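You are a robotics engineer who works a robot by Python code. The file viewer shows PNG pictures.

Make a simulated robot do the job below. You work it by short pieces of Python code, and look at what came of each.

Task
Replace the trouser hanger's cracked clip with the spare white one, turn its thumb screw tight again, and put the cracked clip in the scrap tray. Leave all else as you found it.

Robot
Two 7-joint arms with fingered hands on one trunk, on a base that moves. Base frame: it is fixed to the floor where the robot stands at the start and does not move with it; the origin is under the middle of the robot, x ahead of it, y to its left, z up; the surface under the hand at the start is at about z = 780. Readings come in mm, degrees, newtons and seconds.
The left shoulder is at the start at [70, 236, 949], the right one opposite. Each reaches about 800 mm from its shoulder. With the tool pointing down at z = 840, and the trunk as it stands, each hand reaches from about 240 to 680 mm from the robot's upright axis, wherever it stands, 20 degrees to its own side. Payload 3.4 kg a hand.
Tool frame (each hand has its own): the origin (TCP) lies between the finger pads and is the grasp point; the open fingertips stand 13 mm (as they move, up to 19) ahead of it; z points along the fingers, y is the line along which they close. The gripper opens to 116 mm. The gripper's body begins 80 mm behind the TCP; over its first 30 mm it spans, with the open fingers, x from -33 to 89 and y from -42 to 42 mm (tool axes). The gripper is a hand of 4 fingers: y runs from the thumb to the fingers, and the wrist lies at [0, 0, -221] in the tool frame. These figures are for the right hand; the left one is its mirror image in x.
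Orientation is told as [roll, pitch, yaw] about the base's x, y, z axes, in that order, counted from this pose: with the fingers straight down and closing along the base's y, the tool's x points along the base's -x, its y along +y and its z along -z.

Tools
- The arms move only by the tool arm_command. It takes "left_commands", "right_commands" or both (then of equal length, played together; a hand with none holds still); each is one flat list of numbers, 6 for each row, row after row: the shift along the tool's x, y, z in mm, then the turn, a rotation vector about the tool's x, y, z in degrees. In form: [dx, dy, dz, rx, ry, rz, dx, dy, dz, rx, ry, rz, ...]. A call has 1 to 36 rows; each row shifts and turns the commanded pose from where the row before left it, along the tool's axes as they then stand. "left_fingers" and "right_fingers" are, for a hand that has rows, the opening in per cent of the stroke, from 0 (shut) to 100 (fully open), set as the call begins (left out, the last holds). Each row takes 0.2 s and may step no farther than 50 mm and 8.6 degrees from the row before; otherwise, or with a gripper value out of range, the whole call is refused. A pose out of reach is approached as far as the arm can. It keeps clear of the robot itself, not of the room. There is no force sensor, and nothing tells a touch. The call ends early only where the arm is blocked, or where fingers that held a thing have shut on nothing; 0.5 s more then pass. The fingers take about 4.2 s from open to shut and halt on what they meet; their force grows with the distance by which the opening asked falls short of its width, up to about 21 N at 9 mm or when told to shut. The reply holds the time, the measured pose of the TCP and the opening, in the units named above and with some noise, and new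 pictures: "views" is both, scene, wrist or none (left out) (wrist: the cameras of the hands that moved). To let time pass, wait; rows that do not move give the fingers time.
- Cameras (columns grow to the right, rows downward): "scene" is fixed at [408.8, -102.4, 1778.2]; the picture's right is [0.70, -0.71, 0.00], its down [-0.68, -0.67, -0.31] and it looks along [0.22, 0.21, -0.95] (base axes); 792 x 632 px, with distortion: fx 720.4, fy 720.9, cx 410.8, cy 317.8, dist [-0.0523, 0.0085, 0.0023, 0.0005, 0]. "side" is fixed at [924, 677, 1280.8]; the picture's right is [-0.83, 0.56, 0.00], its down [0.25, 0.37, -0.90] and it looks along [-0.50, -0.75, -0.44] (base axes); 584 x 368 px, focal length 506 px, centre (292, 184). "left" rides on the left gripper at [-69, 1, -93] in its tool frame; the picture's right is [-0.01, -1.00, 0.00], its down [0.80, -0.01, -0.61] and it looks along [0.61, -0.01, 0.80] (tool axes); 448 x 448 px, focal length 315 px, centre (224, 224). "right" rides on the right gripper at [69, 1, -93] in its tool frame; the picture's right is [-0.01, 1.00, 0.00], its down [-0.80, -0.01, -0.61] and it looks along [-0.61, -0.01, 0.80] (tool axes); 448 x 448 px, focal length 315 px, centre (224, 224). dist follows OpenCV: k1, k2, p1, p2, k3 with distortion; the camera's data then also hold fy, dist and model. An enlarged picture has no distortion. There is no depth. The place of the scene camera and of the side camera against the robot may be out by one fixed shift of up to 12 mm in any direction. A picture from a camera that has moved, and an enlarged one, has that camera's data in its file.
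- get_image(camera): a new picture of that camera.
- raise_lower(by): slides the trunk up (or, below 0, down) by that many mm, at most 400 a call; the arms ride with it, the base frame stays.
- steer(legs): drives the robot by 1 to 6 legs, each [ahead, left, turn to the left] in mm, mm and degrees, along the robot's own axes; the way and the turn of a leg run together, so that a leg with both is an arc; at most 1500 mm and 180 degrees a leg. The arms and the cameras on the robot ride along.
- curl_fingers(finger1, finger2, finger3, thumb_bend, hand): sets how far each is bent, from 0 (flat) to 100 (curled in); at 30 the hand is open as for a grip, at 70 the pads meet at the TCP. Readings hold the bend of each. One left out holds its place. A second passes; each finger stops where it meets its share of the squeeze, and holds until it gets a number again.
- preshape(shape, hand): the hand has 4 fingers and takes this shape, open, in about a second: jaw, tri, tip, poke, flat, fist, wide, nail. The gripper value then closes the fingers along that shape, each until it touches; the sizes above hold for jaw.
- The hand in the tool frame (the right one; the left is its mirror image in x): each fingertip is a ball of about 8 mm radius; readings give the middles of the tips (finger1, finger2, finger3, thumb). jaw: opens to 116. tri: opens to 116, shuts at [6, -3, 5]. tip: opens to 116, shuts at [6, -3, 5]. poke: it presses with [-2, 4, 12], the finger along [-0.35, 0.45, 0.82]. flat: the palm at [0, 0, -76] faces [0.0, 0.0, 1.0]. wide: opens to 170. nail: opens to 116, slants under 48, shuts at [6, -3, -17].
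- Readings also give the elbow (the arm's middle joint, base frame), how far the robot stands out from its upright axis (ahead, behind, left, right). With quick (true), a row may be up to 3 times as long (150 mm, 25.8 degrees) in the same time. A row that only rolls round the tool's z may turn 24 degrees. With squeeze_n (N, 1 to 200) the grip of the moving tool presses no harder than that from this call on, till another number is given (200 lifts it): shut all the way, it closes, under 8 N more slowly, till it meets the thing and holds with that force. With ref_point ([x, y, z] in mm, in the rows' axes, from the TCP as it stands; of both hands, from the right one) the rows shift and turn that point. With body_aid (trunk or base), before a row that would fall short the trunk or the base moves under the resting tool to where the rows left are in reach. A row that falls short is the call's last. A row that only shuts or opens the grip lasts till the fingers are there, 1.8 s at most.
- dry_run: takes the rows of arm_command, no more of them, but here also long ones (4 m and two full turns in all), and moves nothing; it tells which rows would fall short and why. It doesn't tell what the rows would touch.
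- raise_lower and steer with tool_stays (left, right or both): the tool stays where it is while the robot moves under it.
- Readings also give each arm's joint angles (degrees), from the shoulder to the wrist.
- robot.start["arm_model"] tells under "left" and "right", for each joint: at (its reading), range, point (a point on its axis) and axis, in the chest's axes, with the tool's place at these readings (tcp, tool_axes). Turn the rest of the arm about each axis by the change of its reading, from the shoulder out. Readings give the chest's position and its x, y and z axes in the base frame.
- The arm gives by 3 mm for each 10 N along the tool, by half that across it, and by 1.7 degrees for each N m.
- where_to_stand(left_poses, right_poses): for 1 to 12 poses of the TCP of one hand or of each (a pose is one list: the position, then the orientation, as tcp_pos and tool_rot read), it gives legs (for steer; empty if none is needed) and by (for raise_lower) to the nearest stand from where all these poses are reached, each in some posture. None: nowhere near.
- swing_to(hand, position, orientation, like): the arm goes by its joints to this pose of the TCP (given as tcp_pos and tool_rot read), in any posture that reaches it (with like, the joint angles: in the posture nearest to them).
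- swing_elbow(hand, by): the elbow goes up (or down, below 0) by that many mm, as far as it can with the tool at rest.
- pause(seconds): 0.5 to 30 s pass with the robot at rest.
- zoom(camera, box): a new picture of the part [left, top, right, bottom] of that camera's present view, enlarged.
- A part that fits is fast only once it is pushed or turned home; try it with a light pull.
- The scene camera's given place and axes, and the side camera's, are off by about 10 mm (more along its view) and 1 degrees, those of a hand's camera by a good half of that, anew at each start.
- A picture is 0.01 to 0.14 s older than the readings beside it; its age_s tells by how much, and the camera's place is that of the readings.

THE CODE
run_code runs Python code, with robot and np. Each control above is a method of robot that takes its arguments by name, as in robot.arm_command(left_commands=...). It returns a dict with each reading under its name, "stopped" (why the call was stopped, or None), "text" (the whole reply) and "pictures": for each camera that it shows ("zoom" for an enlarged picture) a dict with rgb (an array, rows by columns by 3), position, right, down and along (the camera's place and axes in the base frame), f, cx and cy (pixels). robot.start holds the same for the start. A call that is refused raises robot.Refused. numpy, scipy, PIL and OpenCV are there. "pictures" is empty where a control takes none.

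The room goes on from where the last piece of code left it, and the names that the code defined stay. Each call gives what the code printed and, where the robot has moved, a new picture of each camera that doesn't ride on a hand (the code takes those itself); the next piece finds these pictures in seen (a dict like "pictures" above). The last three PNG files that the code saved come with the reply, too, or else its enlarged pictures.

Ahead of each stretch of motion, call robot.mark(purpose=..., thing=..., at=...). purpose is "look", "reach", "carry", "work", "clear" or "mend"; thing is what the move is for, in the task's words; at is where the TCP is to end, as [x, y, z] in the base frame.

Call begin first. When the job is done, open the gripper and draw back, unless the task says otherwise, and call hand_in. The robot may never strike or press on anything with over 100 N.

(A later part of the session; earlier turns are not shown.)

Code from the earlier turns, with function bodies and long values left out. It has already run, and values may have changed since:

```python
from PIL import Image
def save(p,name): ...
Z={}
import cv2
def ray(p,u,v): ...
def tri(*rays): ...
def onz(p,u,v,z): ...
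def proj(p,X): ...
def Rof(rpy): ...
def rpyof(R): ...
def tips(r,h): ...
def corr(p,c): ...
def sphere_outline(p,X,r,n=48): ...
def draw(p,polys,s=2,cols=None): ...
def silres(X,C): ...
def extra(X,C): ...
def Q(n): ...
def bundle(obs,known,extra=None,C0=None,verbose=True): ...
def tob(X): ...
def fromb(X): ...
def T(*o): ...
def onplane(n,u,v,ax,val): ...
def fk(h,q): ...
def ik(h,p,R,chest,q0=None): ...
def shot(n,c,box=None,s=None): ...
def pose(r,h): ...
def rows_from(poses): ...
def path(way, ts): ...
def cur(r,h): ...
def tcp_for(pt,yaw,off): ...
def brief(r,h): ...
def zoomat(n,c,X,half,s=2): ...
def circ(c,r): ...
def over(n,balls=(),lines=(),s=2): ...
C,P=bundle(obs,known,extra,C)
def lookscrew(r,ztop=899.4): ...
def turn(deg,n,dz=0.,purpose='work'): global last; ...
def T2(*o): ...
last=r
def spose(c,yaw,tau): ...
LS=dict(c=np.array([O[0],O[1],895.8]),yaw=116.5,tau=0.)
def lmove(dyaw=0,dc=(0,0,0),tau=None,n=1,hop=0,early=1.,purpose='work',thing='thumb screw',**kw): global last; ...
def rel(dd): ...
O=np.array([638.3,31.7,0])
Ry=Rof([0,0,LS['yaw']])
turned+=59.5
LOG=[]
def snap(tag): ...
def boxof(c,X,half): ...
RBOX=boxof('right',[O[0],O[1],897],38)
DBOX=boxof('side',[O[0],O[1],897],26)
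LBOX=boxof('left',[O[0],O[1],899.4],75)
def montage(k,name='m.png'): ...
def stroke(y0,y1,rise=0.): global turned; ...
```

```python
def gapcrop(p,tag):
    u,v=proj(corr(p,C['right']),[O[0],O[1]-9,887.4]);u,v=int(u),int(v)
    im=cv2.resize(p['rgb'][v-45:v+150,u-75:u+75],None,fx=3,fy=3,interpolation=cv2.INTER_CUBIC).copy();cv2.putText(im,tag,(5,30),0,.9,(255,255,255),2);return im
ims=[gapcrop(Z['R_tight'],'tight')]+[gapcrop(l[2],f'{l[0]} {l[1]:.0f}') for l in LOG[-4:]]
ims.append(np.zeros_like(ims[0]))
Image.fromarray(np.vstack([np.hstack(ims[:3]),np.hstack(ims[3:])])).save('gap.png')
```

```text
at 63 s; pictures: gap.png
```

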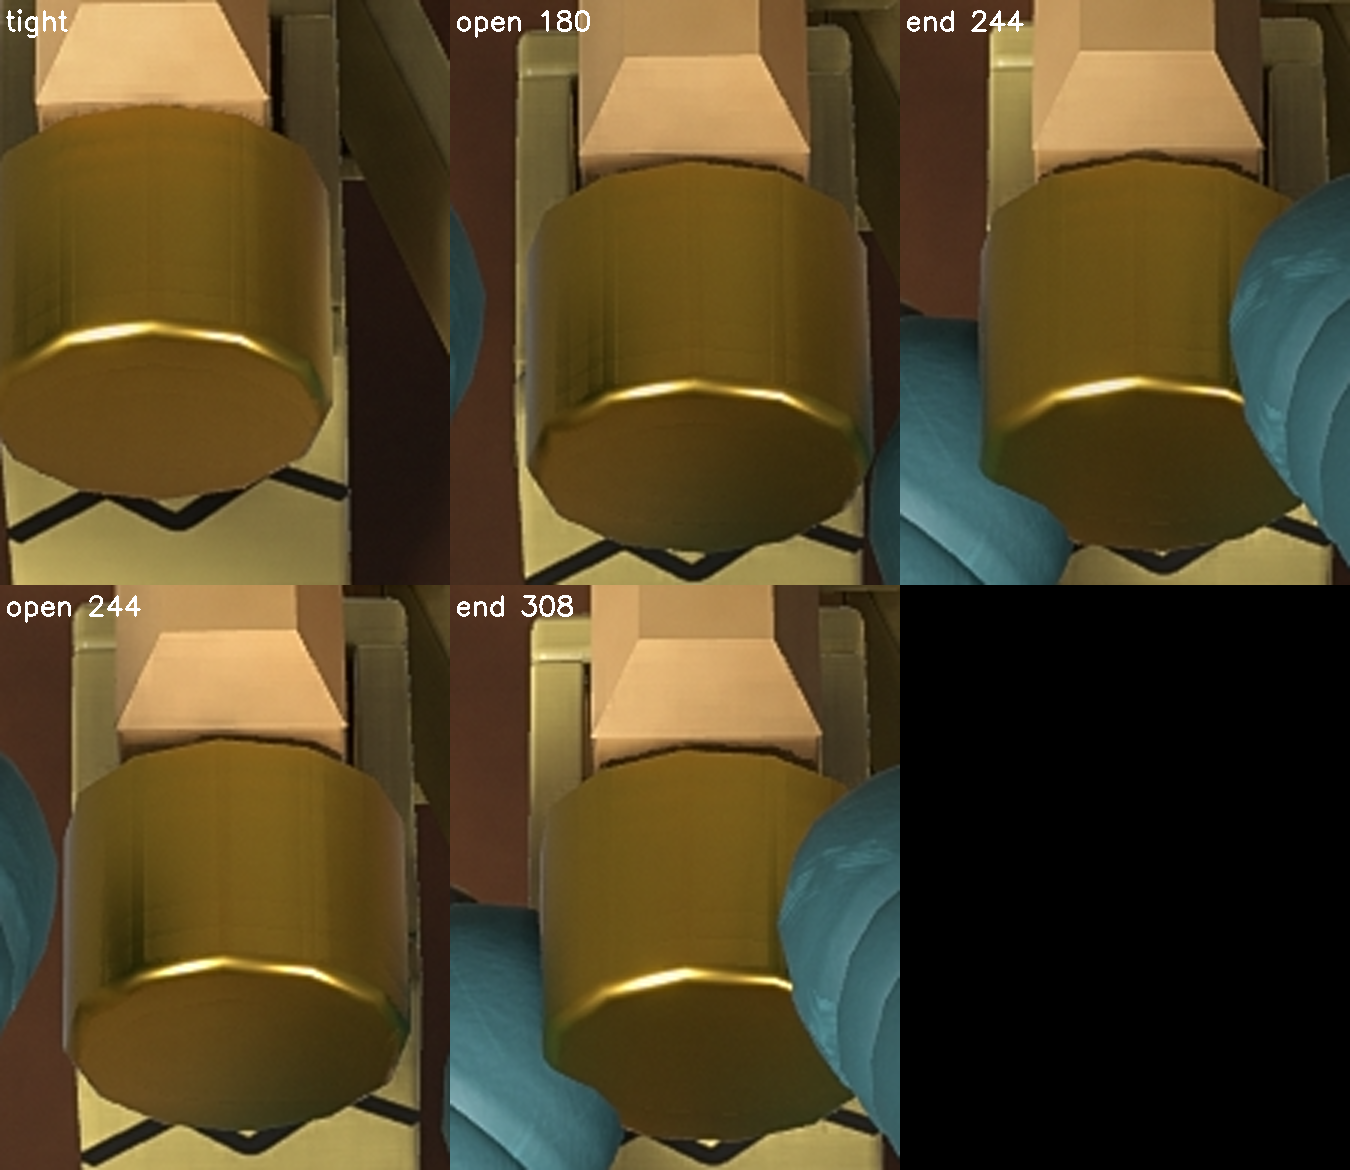

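```python
import io,contextlib
def brief(r,h):
    print(r['time'],r['stopped'],h,r[h+'_tcp_pos'],r[h+'_tool_rot'],'open',r[h+'_opening'],'bend',r[h+'_bend'])
def gaps(k):
    ims=[gapcrop(l[2],f'{l[0]} {l[1]:.0f}') for l in LOG[-k:]]
    Image.fromarray(np.hstack(ims)).save('gap.png')
stroke(-126,-62,.1)
montage(2);gaps(3)
```

```text
aim [628.4  45.  904.6] [ -0.   9. -62.]
64.0 None left [629.2, 46.4, 903.5] [0.1, 9.2, -61.9] open 27.3 bend [61.0, 61.0, 62.0, 61.0]
aim [647.4  43.7 905. ] [   0.    9. -126.]
65.3 None left [648.2, 45.0, 904.8] [0.2, 9.1, -126.0] open 27.0 bend [61.0, 61.0, 61.0, 61.0]
aim [647.4  43.7 905. ] [   0.    9. -126.]
67.1 None left [647.9, 45.3, 904.7] [0.1, 9.3, -125.7] open 9.7 bend [66.0, 72.0, 72.0, 65.0]
aim [628.4  45.  904.7] [ -0.   9. -62.]
69.2 None left [628.5, 45.4, 903.9] [0.4, 8.9, -61.8] open 9.6 bend [66.0, 72.0, 72.0, 65.0]
at 69 s; pictures: scene, side, m.png, gap.png
```

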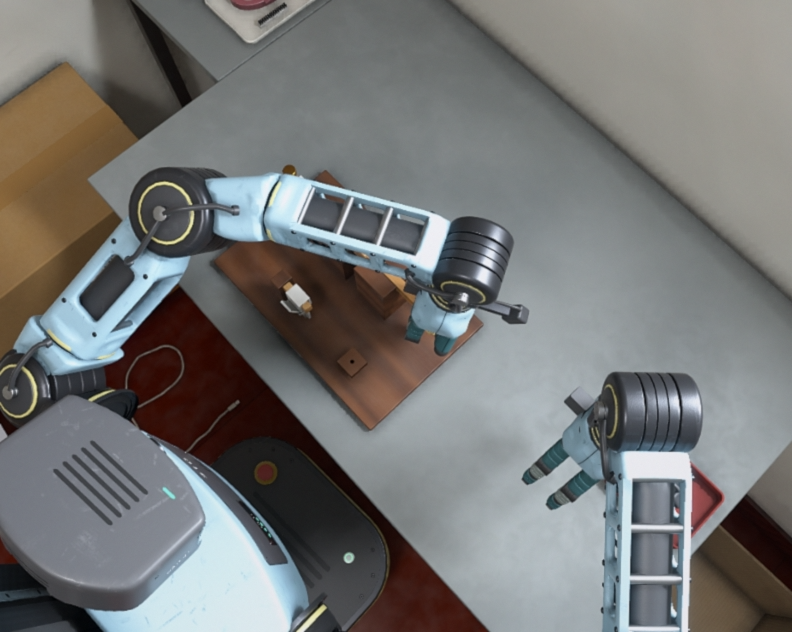

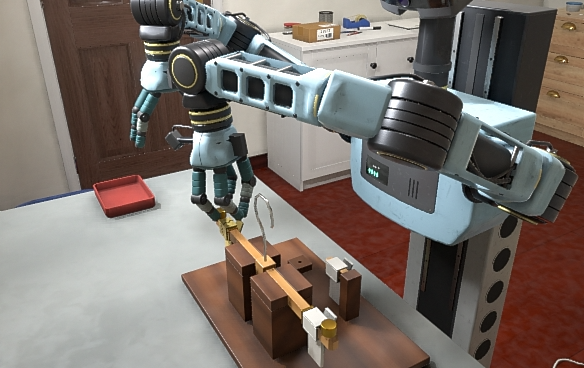

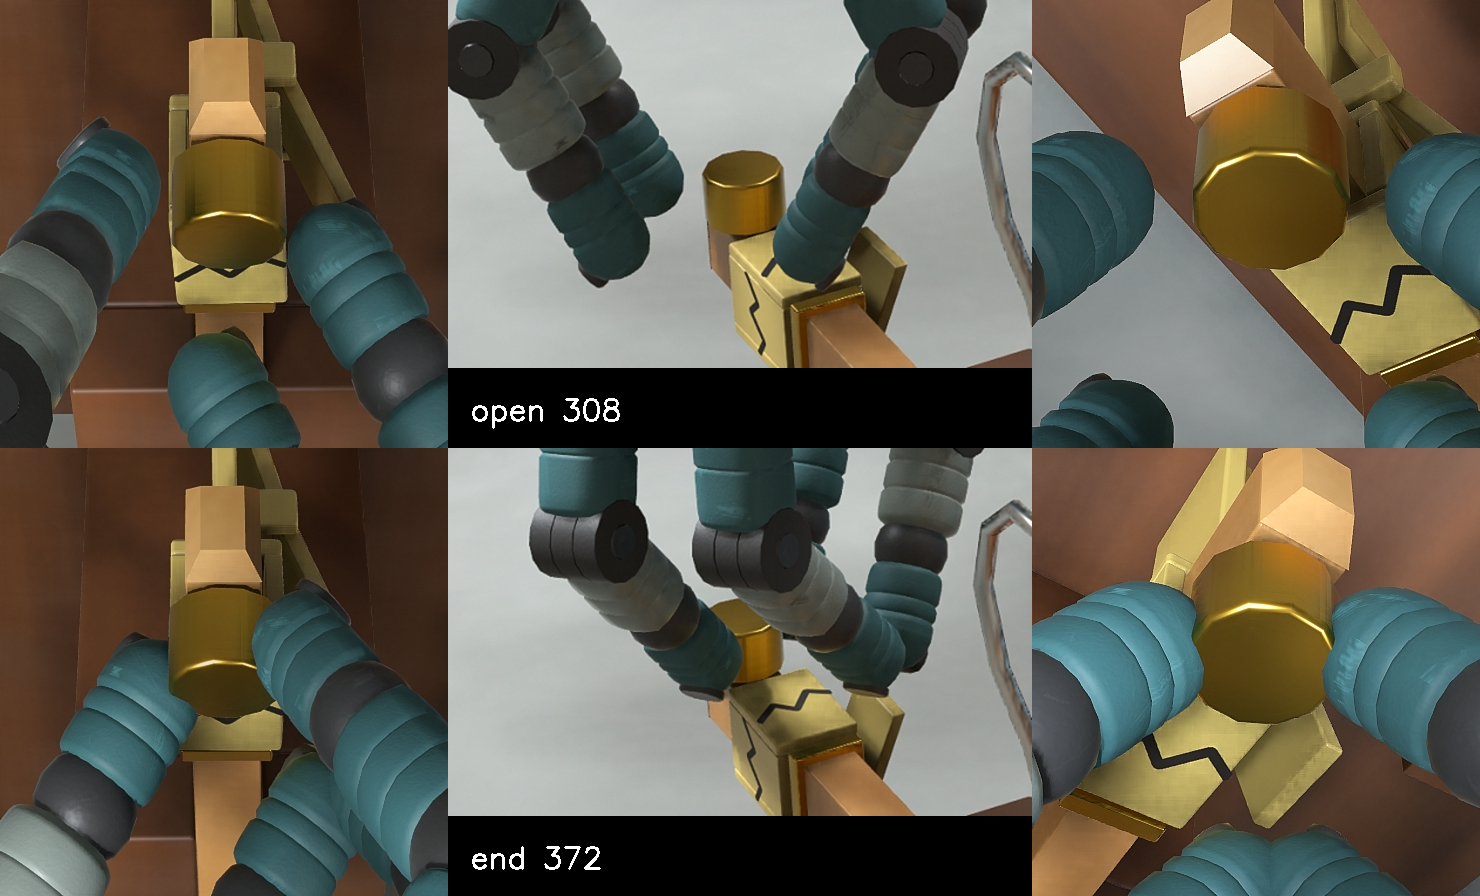

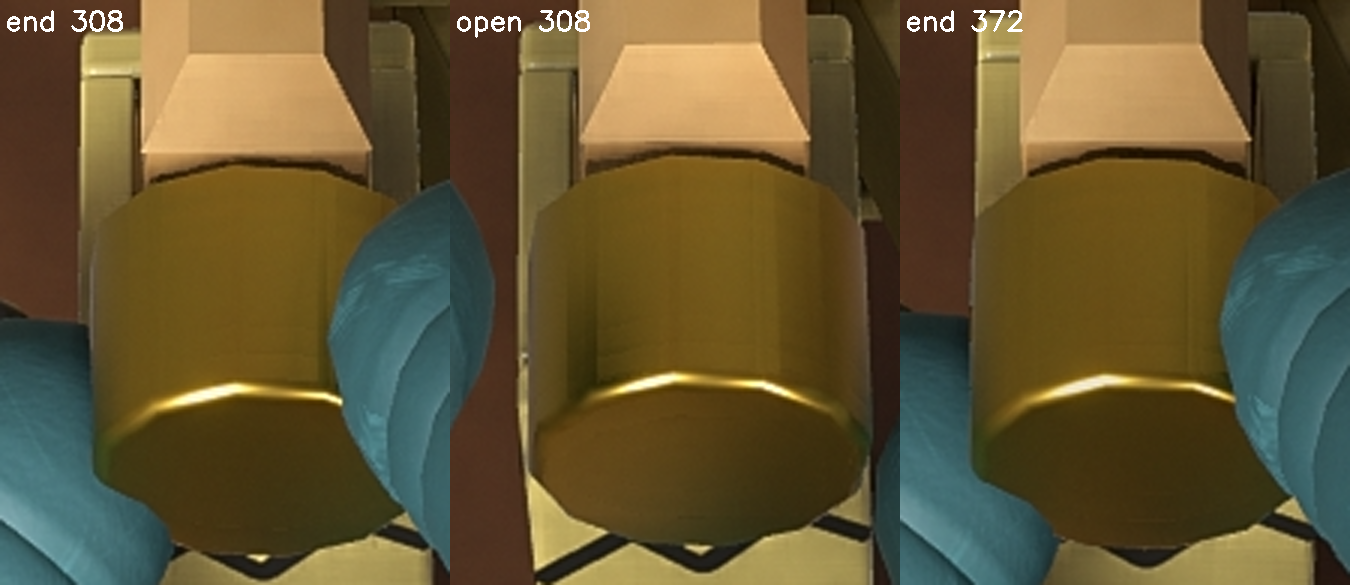

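```python
def stroke(y0,y1,rise=0.,lift=-.3):
    global turned,lastlift
    lmove(left_fingers=23,purpose='reach')
    lmove(dyaw=y0-LS['yaw'],dc=(0,0,-lastlift+rise),n=4,hop=1.,quick=True,purpose='reach');snap('open')
    lmove(left_fingers=0)
    lmove(dyaw=y1-y0,dc=(0,0,lift),n=int(np.ceil(abs(y1-y0)/8.5)));turned+=y1-y0;snap('end');lastlift=lift
lastlift=-.3
stroke(-126,-62,.15,1.2)
montage(2);gaps(3)
```

```text
aim [628.4  45.  904.7] [ -0.   9. -62.]
70.4 None left [628.4, 45.3, 903.3] [0.4, 9.0, -62.0] open 26.7 bend [61.0, 61.0, 61.0, 61.0]
aim [647.4  43.7 905.2] [   0.    9. -126.]
71.8 None left [648.2, 45.3, 903.4] [0.3, 9.4, -125.9] open 26.6 bend [61.0, 61.0, 61.0, 61.0]
aim [647.4  43.7 905.2] [   0.    9. -126.]
74.2 None left [648.2, 45.5, 903.4] [0.4, 9.2, -125.6] open 9.5 bend [66.0, 71.0, 72.0, 65.0]
aim [628.4  45.  906.4] [ -0.   9. -62.]
76.3 None left [629.6, 47.3, 905.7] [0.2, 9.3, -61.7] open 9.5 bend [66.0, 71.0, 72.0, 65.0]
at 76 s; pictures: scene, side, m.png, gap.png
```

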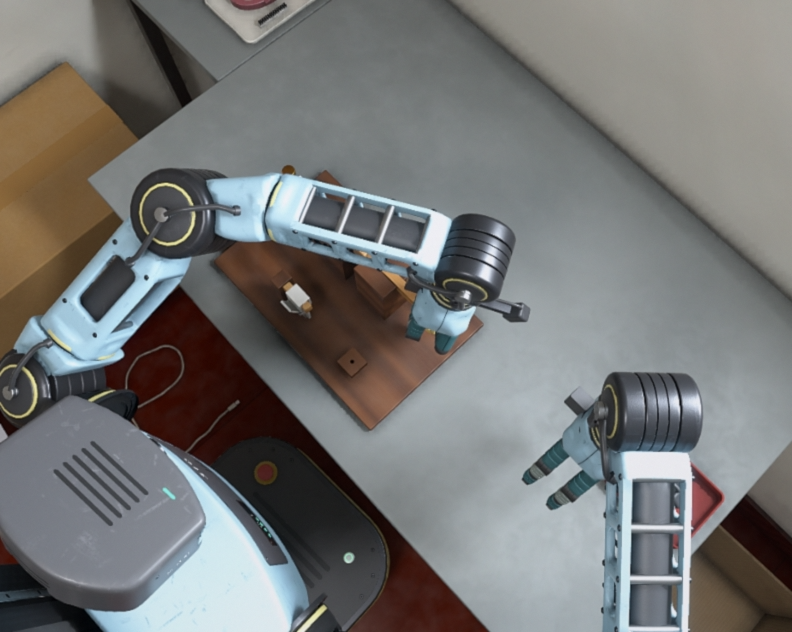

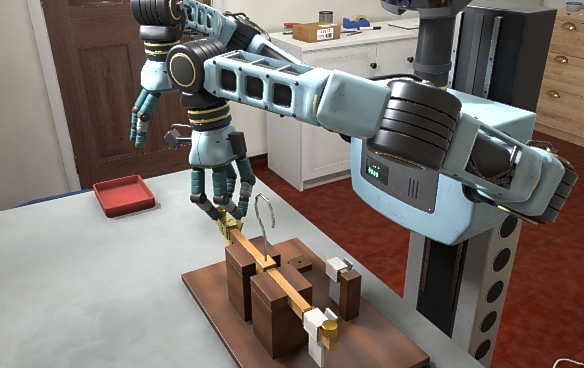

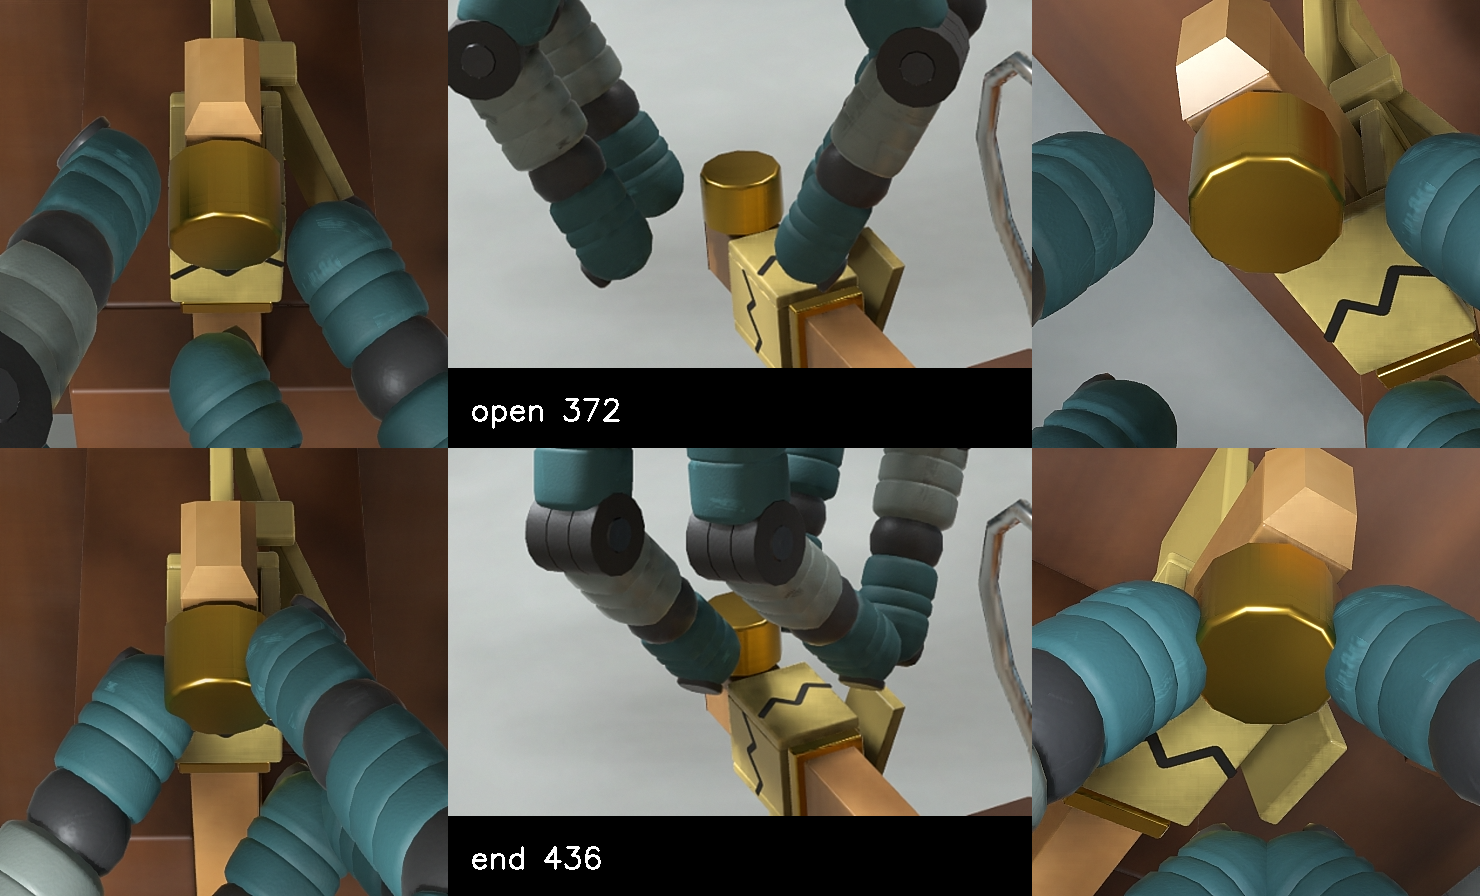

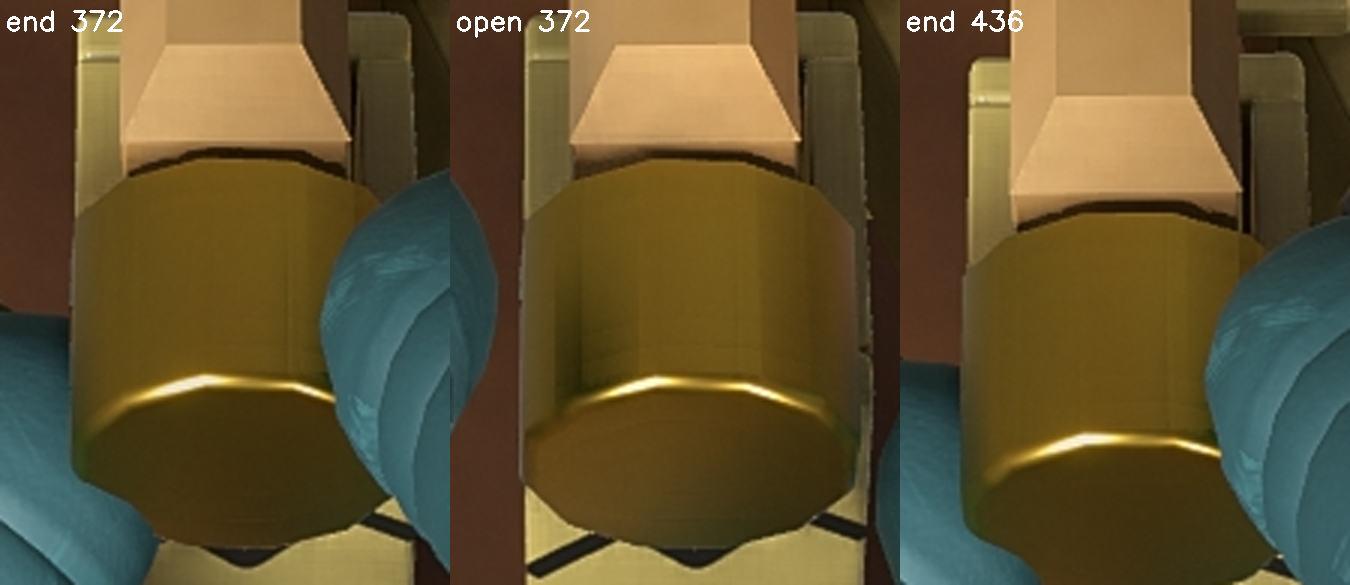

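```python
stroke(-126,-62,.15,-.2);stroke(-126,-62,.15,.8)
montage(4);gaps(3)
```

```text
aim [628.4  45.  906.4] [ -0.   9. -62.]
77.3 None left [629.4, 47.7, 905.2] [0.3, 8.9, -61.8] open 29.1 bend [60.0, 62.0, 62.0, 59.0]
aim [647.4  43.7 905.3] [   0.    9. -126.]
78.9 None left [648.1, 43.6, 906.1] [0.1, 9.3, -125.8] open 27.3 bend [60.0, 61.0, 61.0, 61.0]
aim [647.4  43.7 905.3] [   0.    9. -126.]
81.3 None left [648.7, 45.4, 904.7] [0.1, 9.2, -125.8] open 8.6 bend [66.0, 71.0, 71.0, 65.0]
aim [628.4  45.  905.1] [ -0.   9. -62.]
83.4 None left [630.1, 46.0, 904.0] [0.3, 9.1, -61.7] open 8.5 bend [66.0, 71.0, 71.0, 65.0]
aim [628.4  45.  905.1] [ -0.   9. -62.]
84.4 None left [630.1, 45.9, 903.6] [0.3, 9.1, -61.9] open 28.4 bend [60.0, 62.0, 62.0, 60.0]
aim [647.4  43.7 905.5] [   0.    9. -126.]
85.8 None left [647.7, 45.4, 905.8] [0.1, 9.0, -125.8] open 28.1 bend [61.0, 61.0, 61.0, 60.0]
aim [647.4  43.7 905.5] [   0.    9. -126.]
88.1 None left [647.7, 45.6, 905.7] [0.0, 8.9, -125.6] open 9.7 bend [66.0, 71.0, 72.0, 65.0]
aim [628.4  45.  906.3] [ -0.   9. -62.]
90.2 None left [629.6, 47.0, 906.9] [0.0, 9.2, -61.7] open 9.6 bend [66.0, 71.0, 72.0, 65.0]
at 90 s; pictures: scene, side, m.png, gap.png
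```

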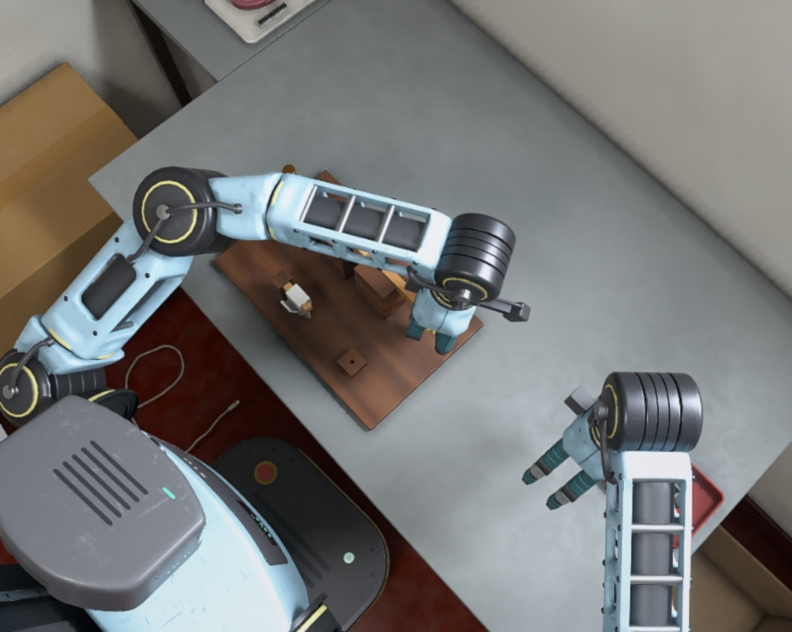

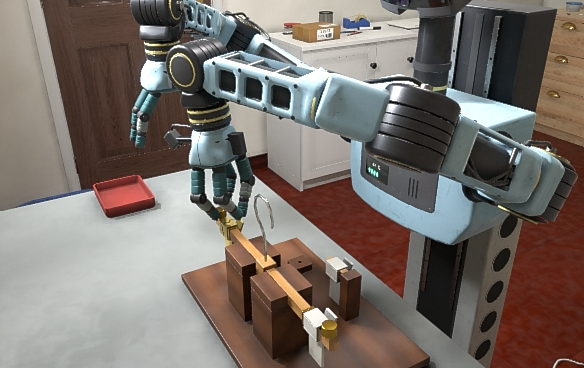

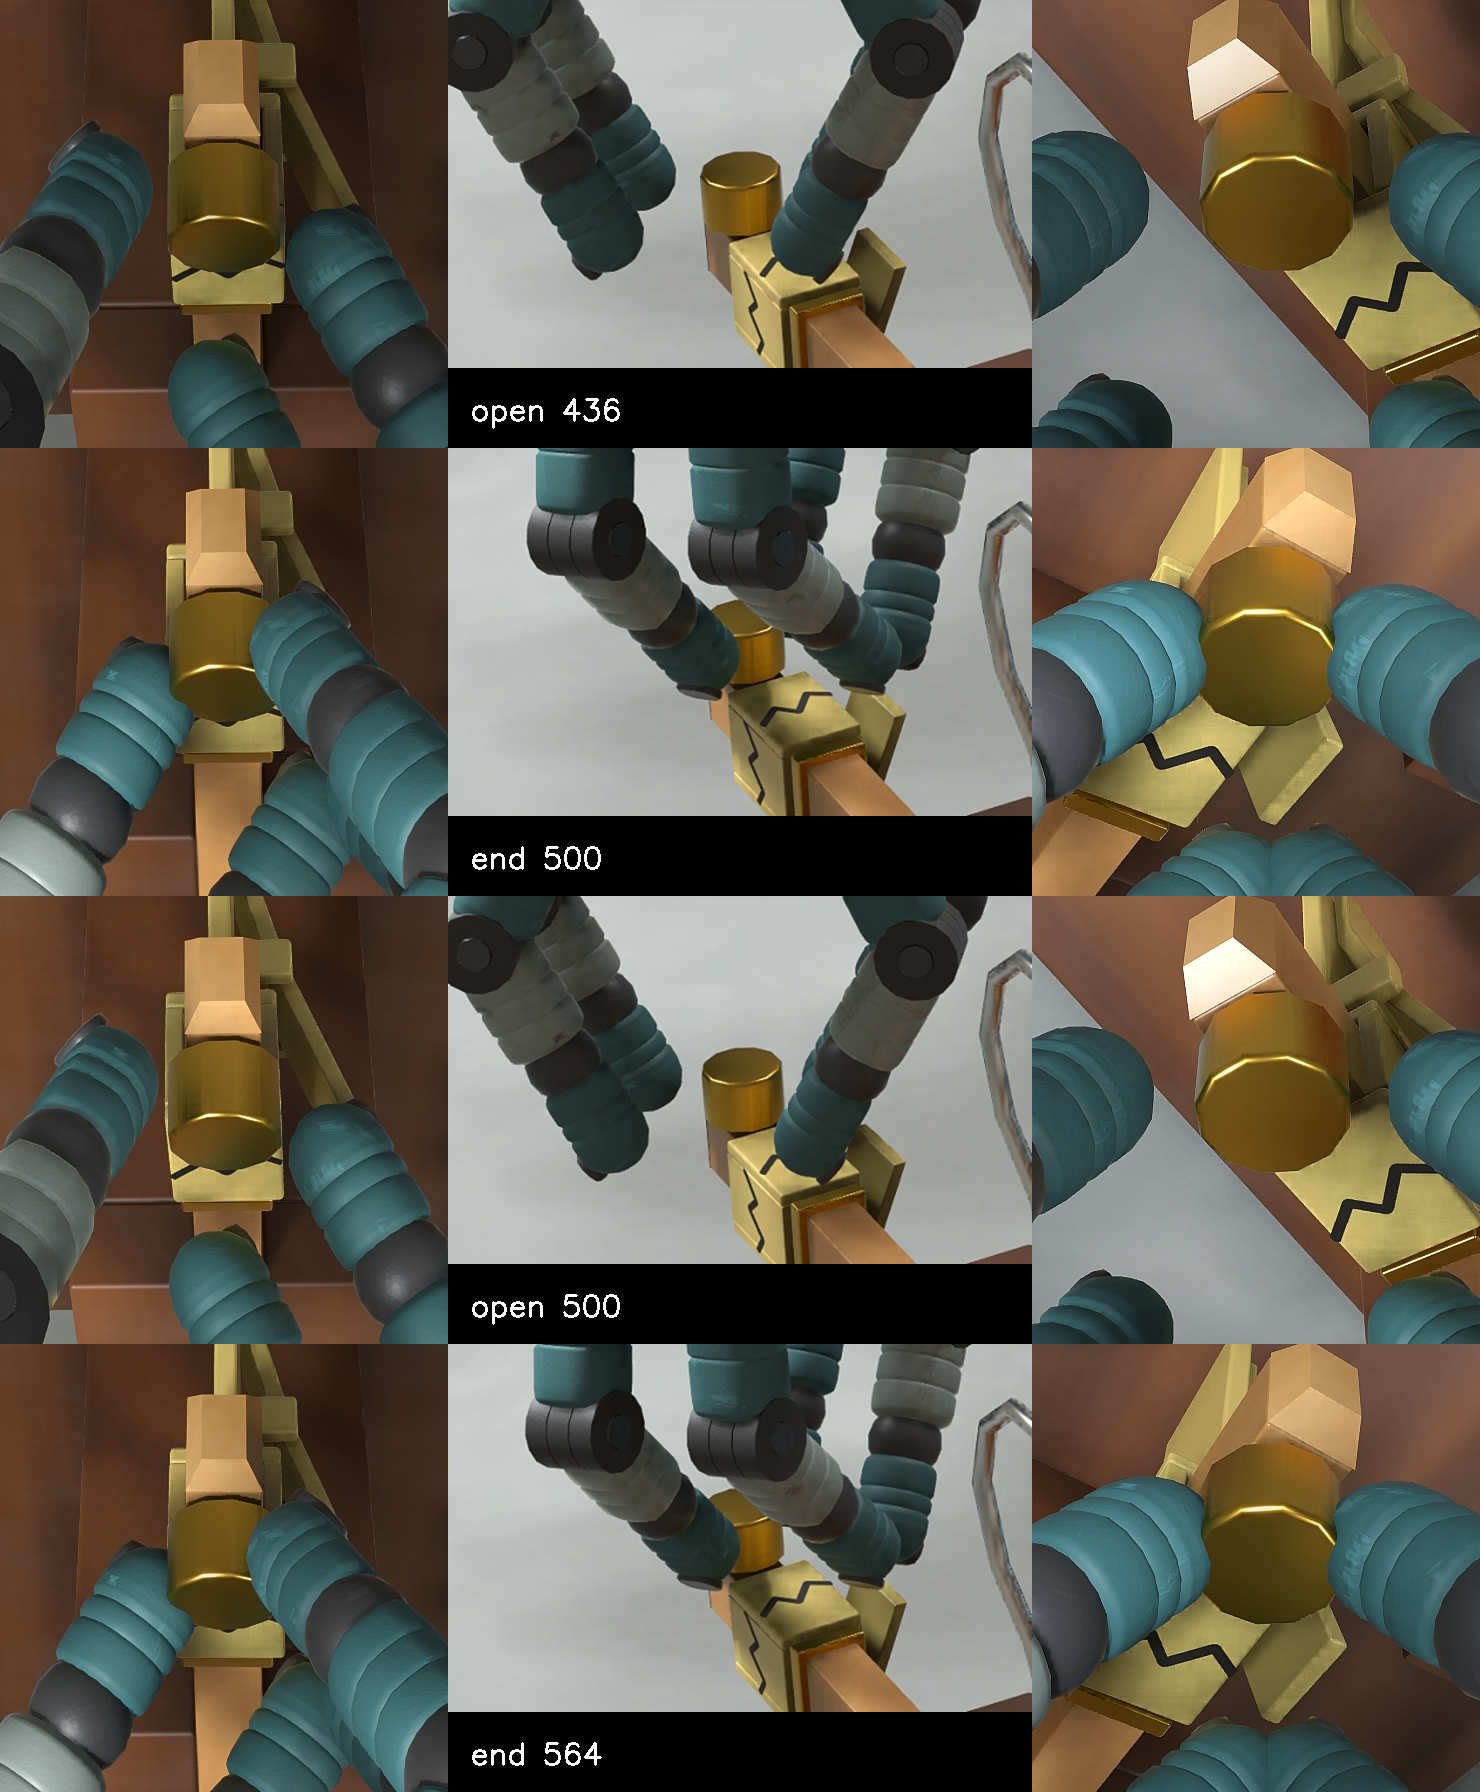

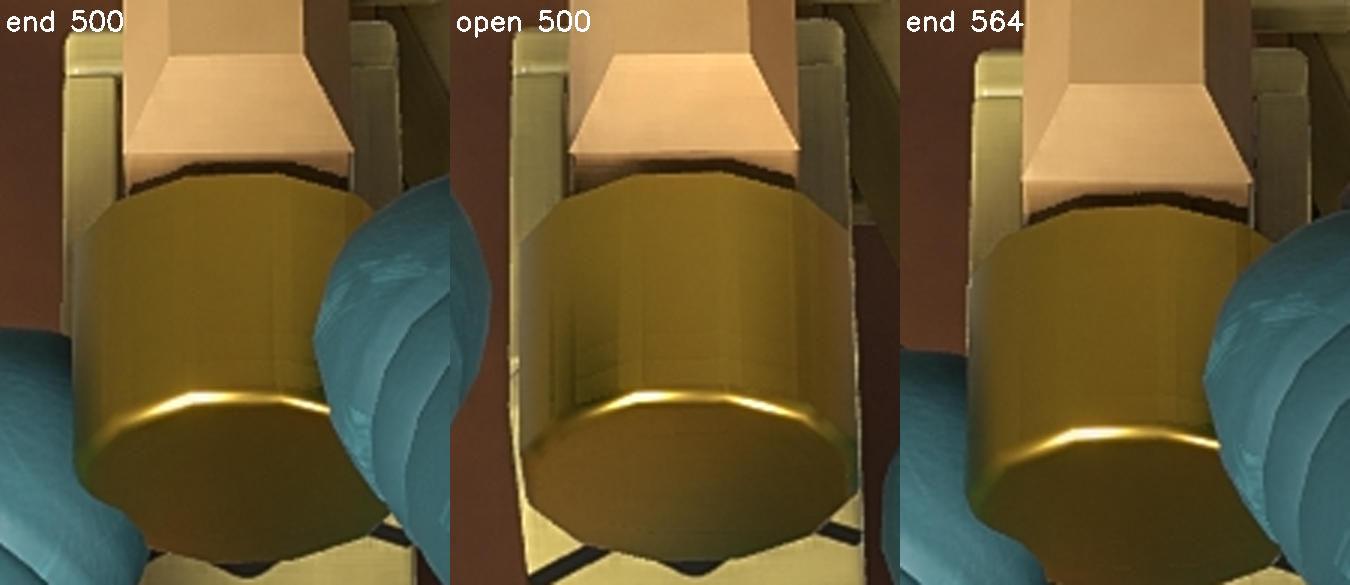

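```python
lmove(left_fingers=23,purpose='reach')
lmove(dyaw=-120-LS['yaw'],dc=(0,0,-lastlift+2.0),tau=2.5,n=4,quick=True,purpose='reach')
O=np.array([638.1,31.9,0]);lookscrew(last,900.6)
```

```text
aim [628.4  45.  906.3] [ -0.   9. -62.]
91.4 None left [629.6, 46.9, 906.9] [0.0, 9.2, -61.8] open 26.4 bend [61.0, 61.0, 61.0, 61.0]
aim [646.2  45.4 905.4] [   0.     2.5 -120. ]
92.7 None left [647.3, 47.1, 905.6] [0.2, 2.8, -119.8] open 25.7 bend [61.0, 61.0, 61.0, 61.0]
pinch [ 18.9 -10.1 900.7] [-18.5   8.8 899.9] [  0.2  -0.6 900.3]
at 93 s; pictures: scene, side, R3.png, D3.png, L3.png
```

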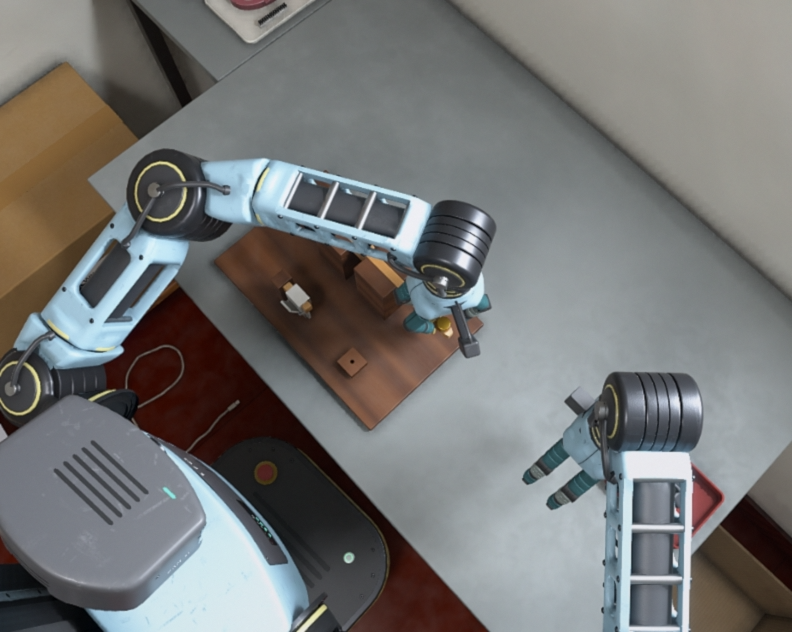

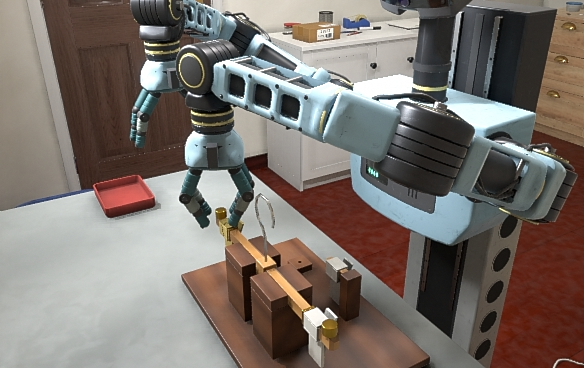

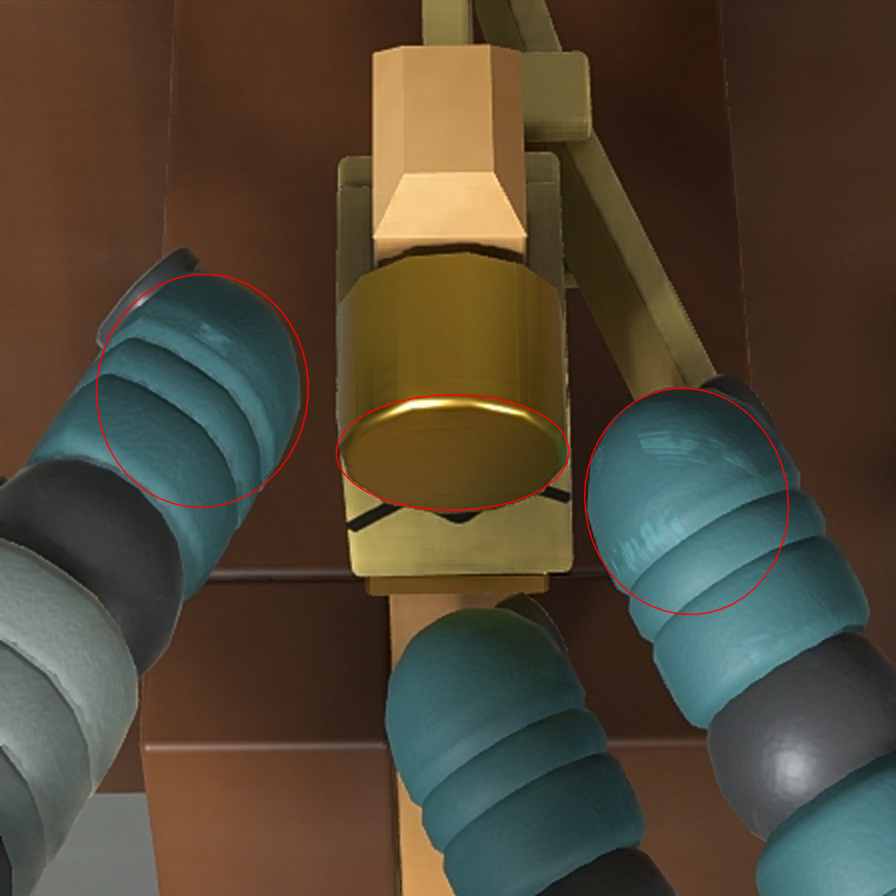

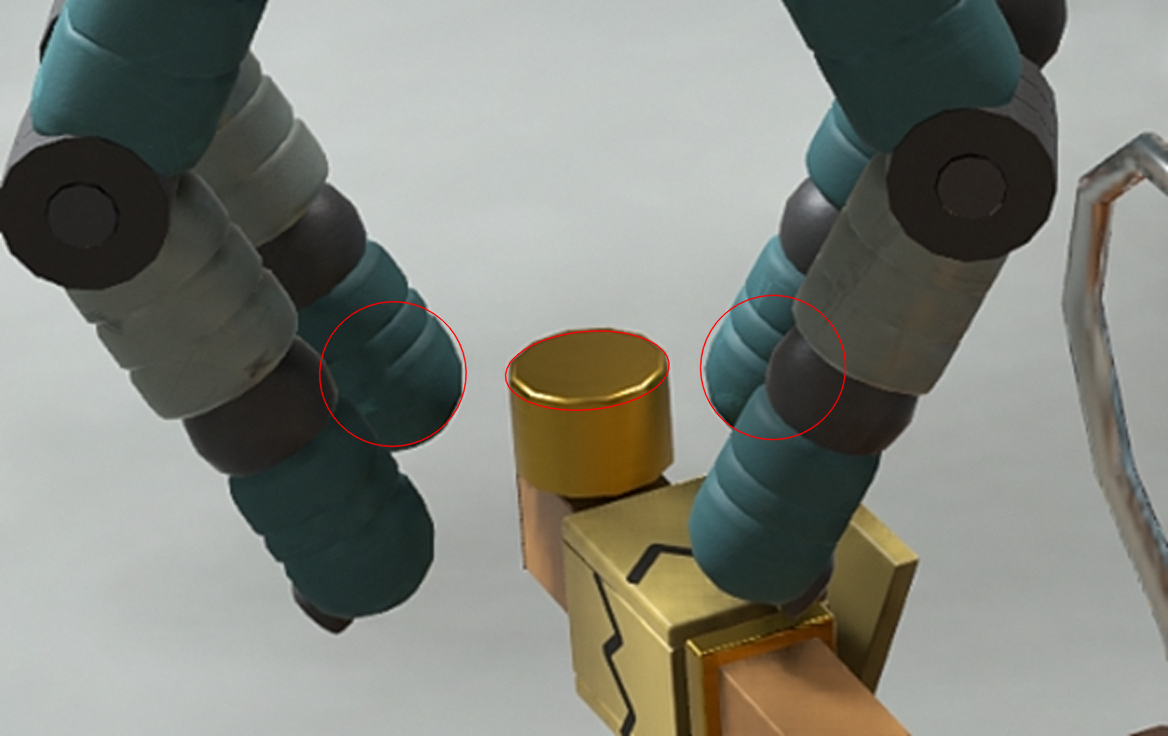

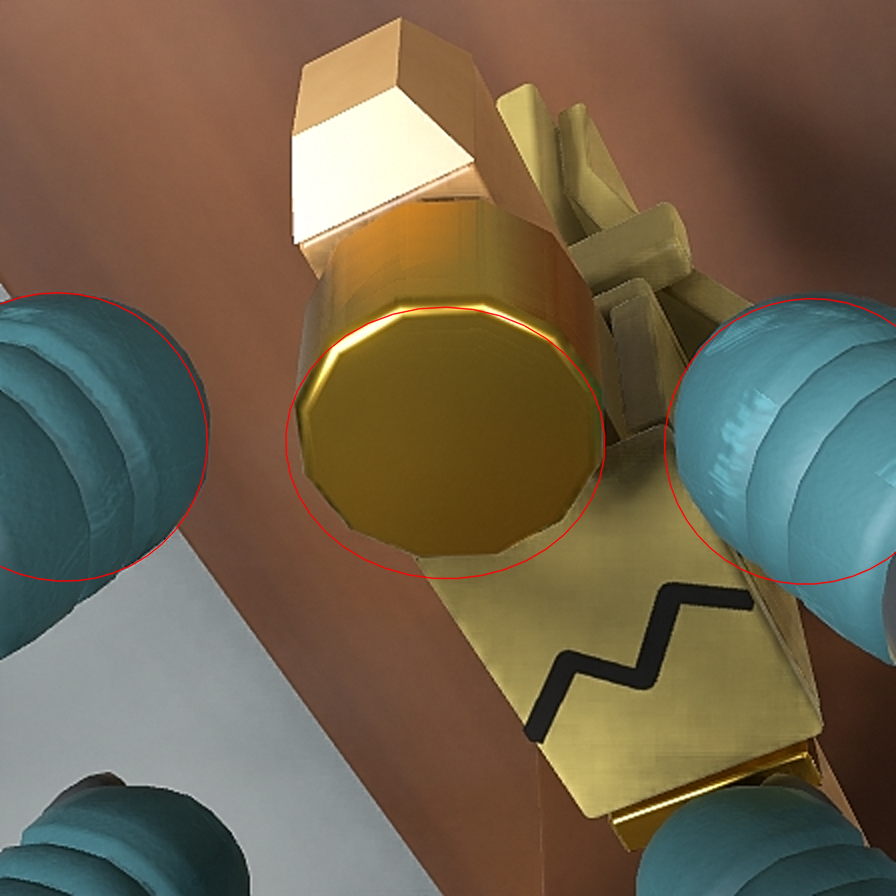

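```python
lmove(left_fingers=0)
lmove(dyaw=76.5,dc=(-.2,-.3,-.2),n=9);turned+=76.5
lookscrew(last,900.7)
```

```text
aim [646.2  45.4 905.4] [   0.     2.5 -120. ]
94.4 None left [647.2, 47.4, 905.3] [0.3, 2.7, -119.8] open 10.0 bend [66.0, 71.0, 72.0, 65.0]
aim [623.   41.8 905.2] [  0.    2.5 -43.5]
96.8 None left [623.3, 43.2, 904.4] [0.3, 2.5, -43.2] open 10.0 bend [66.0, 71.0, 72.0, 65.0]
pinch [  7.7   8.8 899.8] [ -9.6 -10.7 899.9] [ -1.   -0.9 899.9]
at 97 s; pictures: scene, side, R3.png, D3.png, L3.png
```

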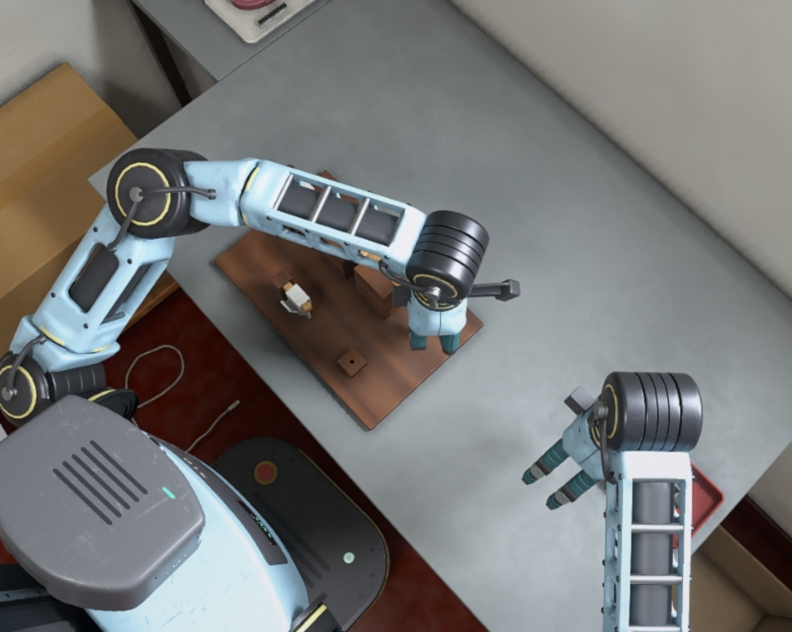

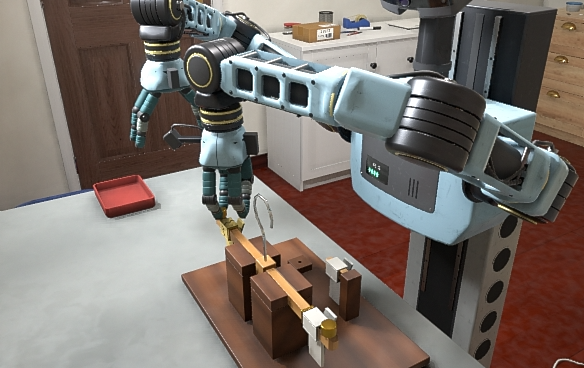

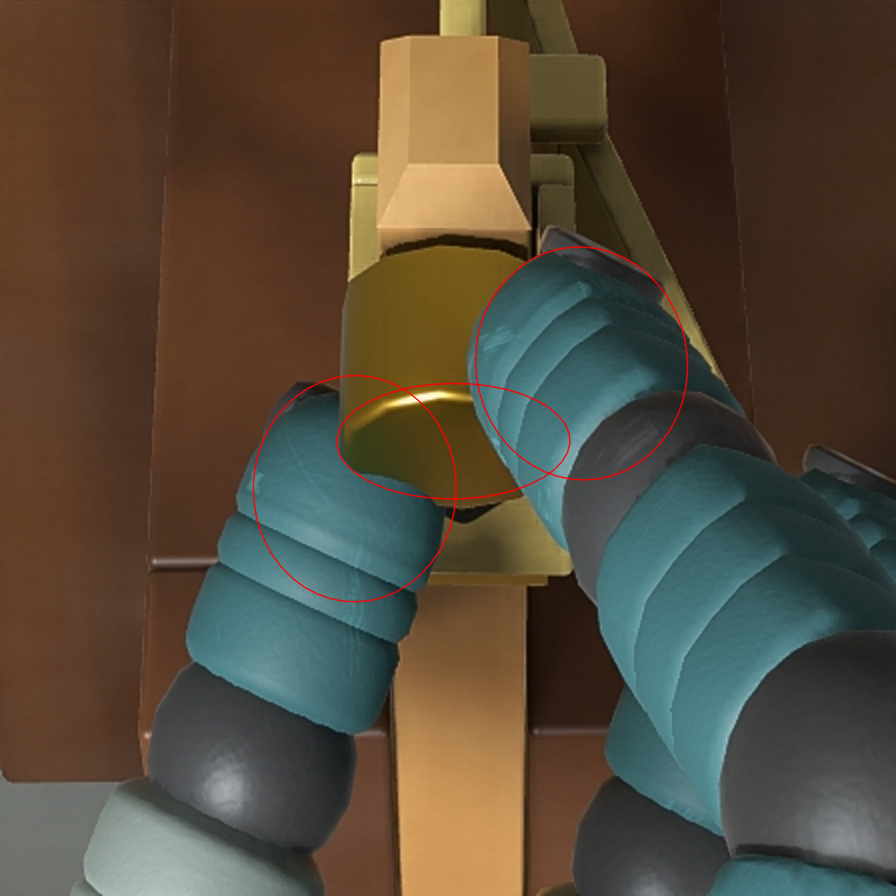

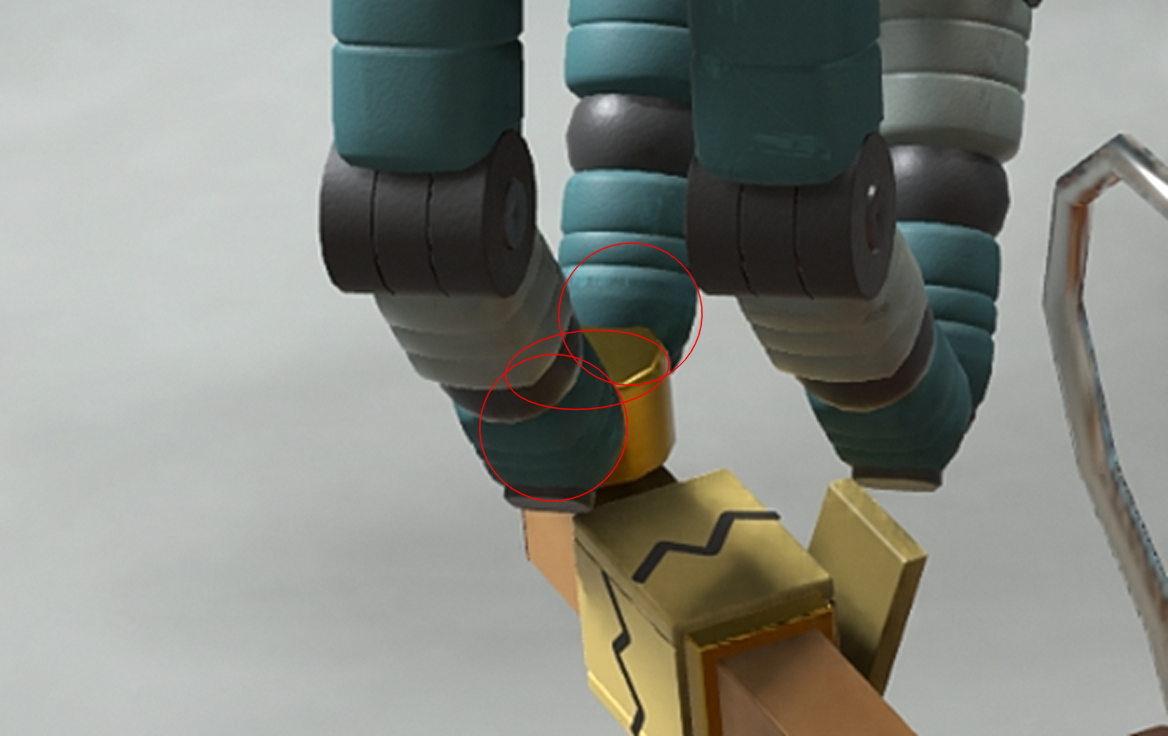

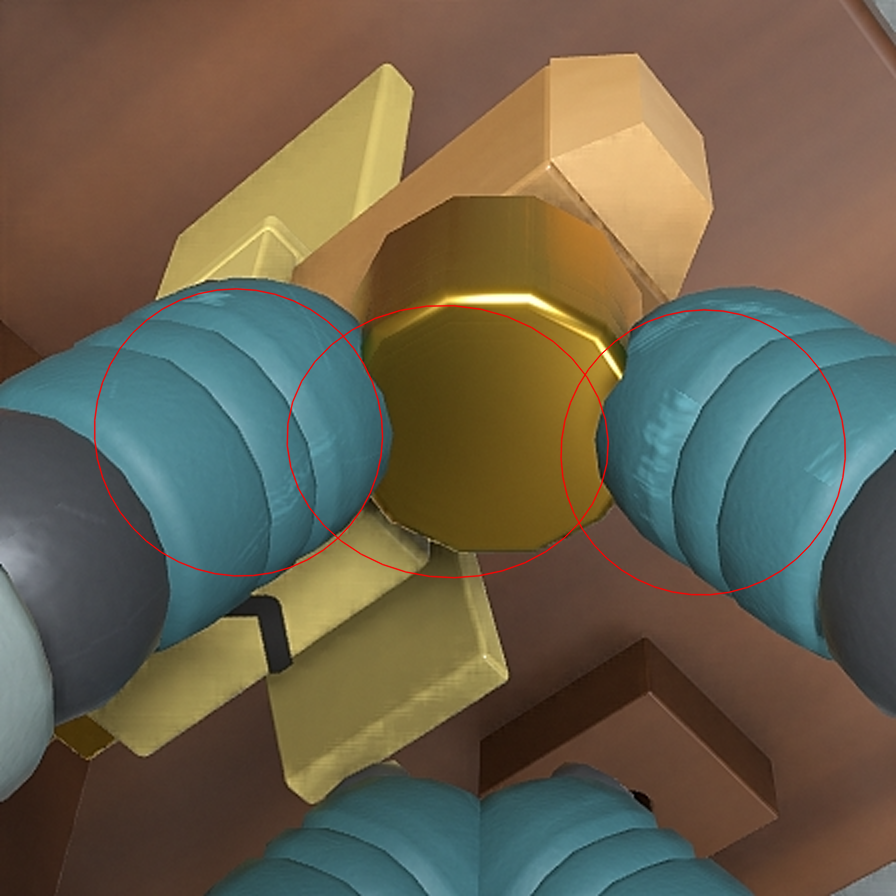

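```python
lmove(dyaw=34,dc=(0,0,.3),n=4);turned+=34
lookscrew(last,900.7)
```

```text
aim [618.1  32.  905.5] [ 0.   2.5 -9.5]
98.1 None left [618.0, 33.7, 904.7] [0.2, 2.2, -9.4] open 10.0 bend [66.0, 71.0, 72.0, 65.0]
pinch [ -0.   12.2 900.2] [ -3.6 -13.7 900.4] [ -1.8  -0.8 900.3]
at 98 s; pictures: scene, side, R3.png, D3.png, L3.png
```

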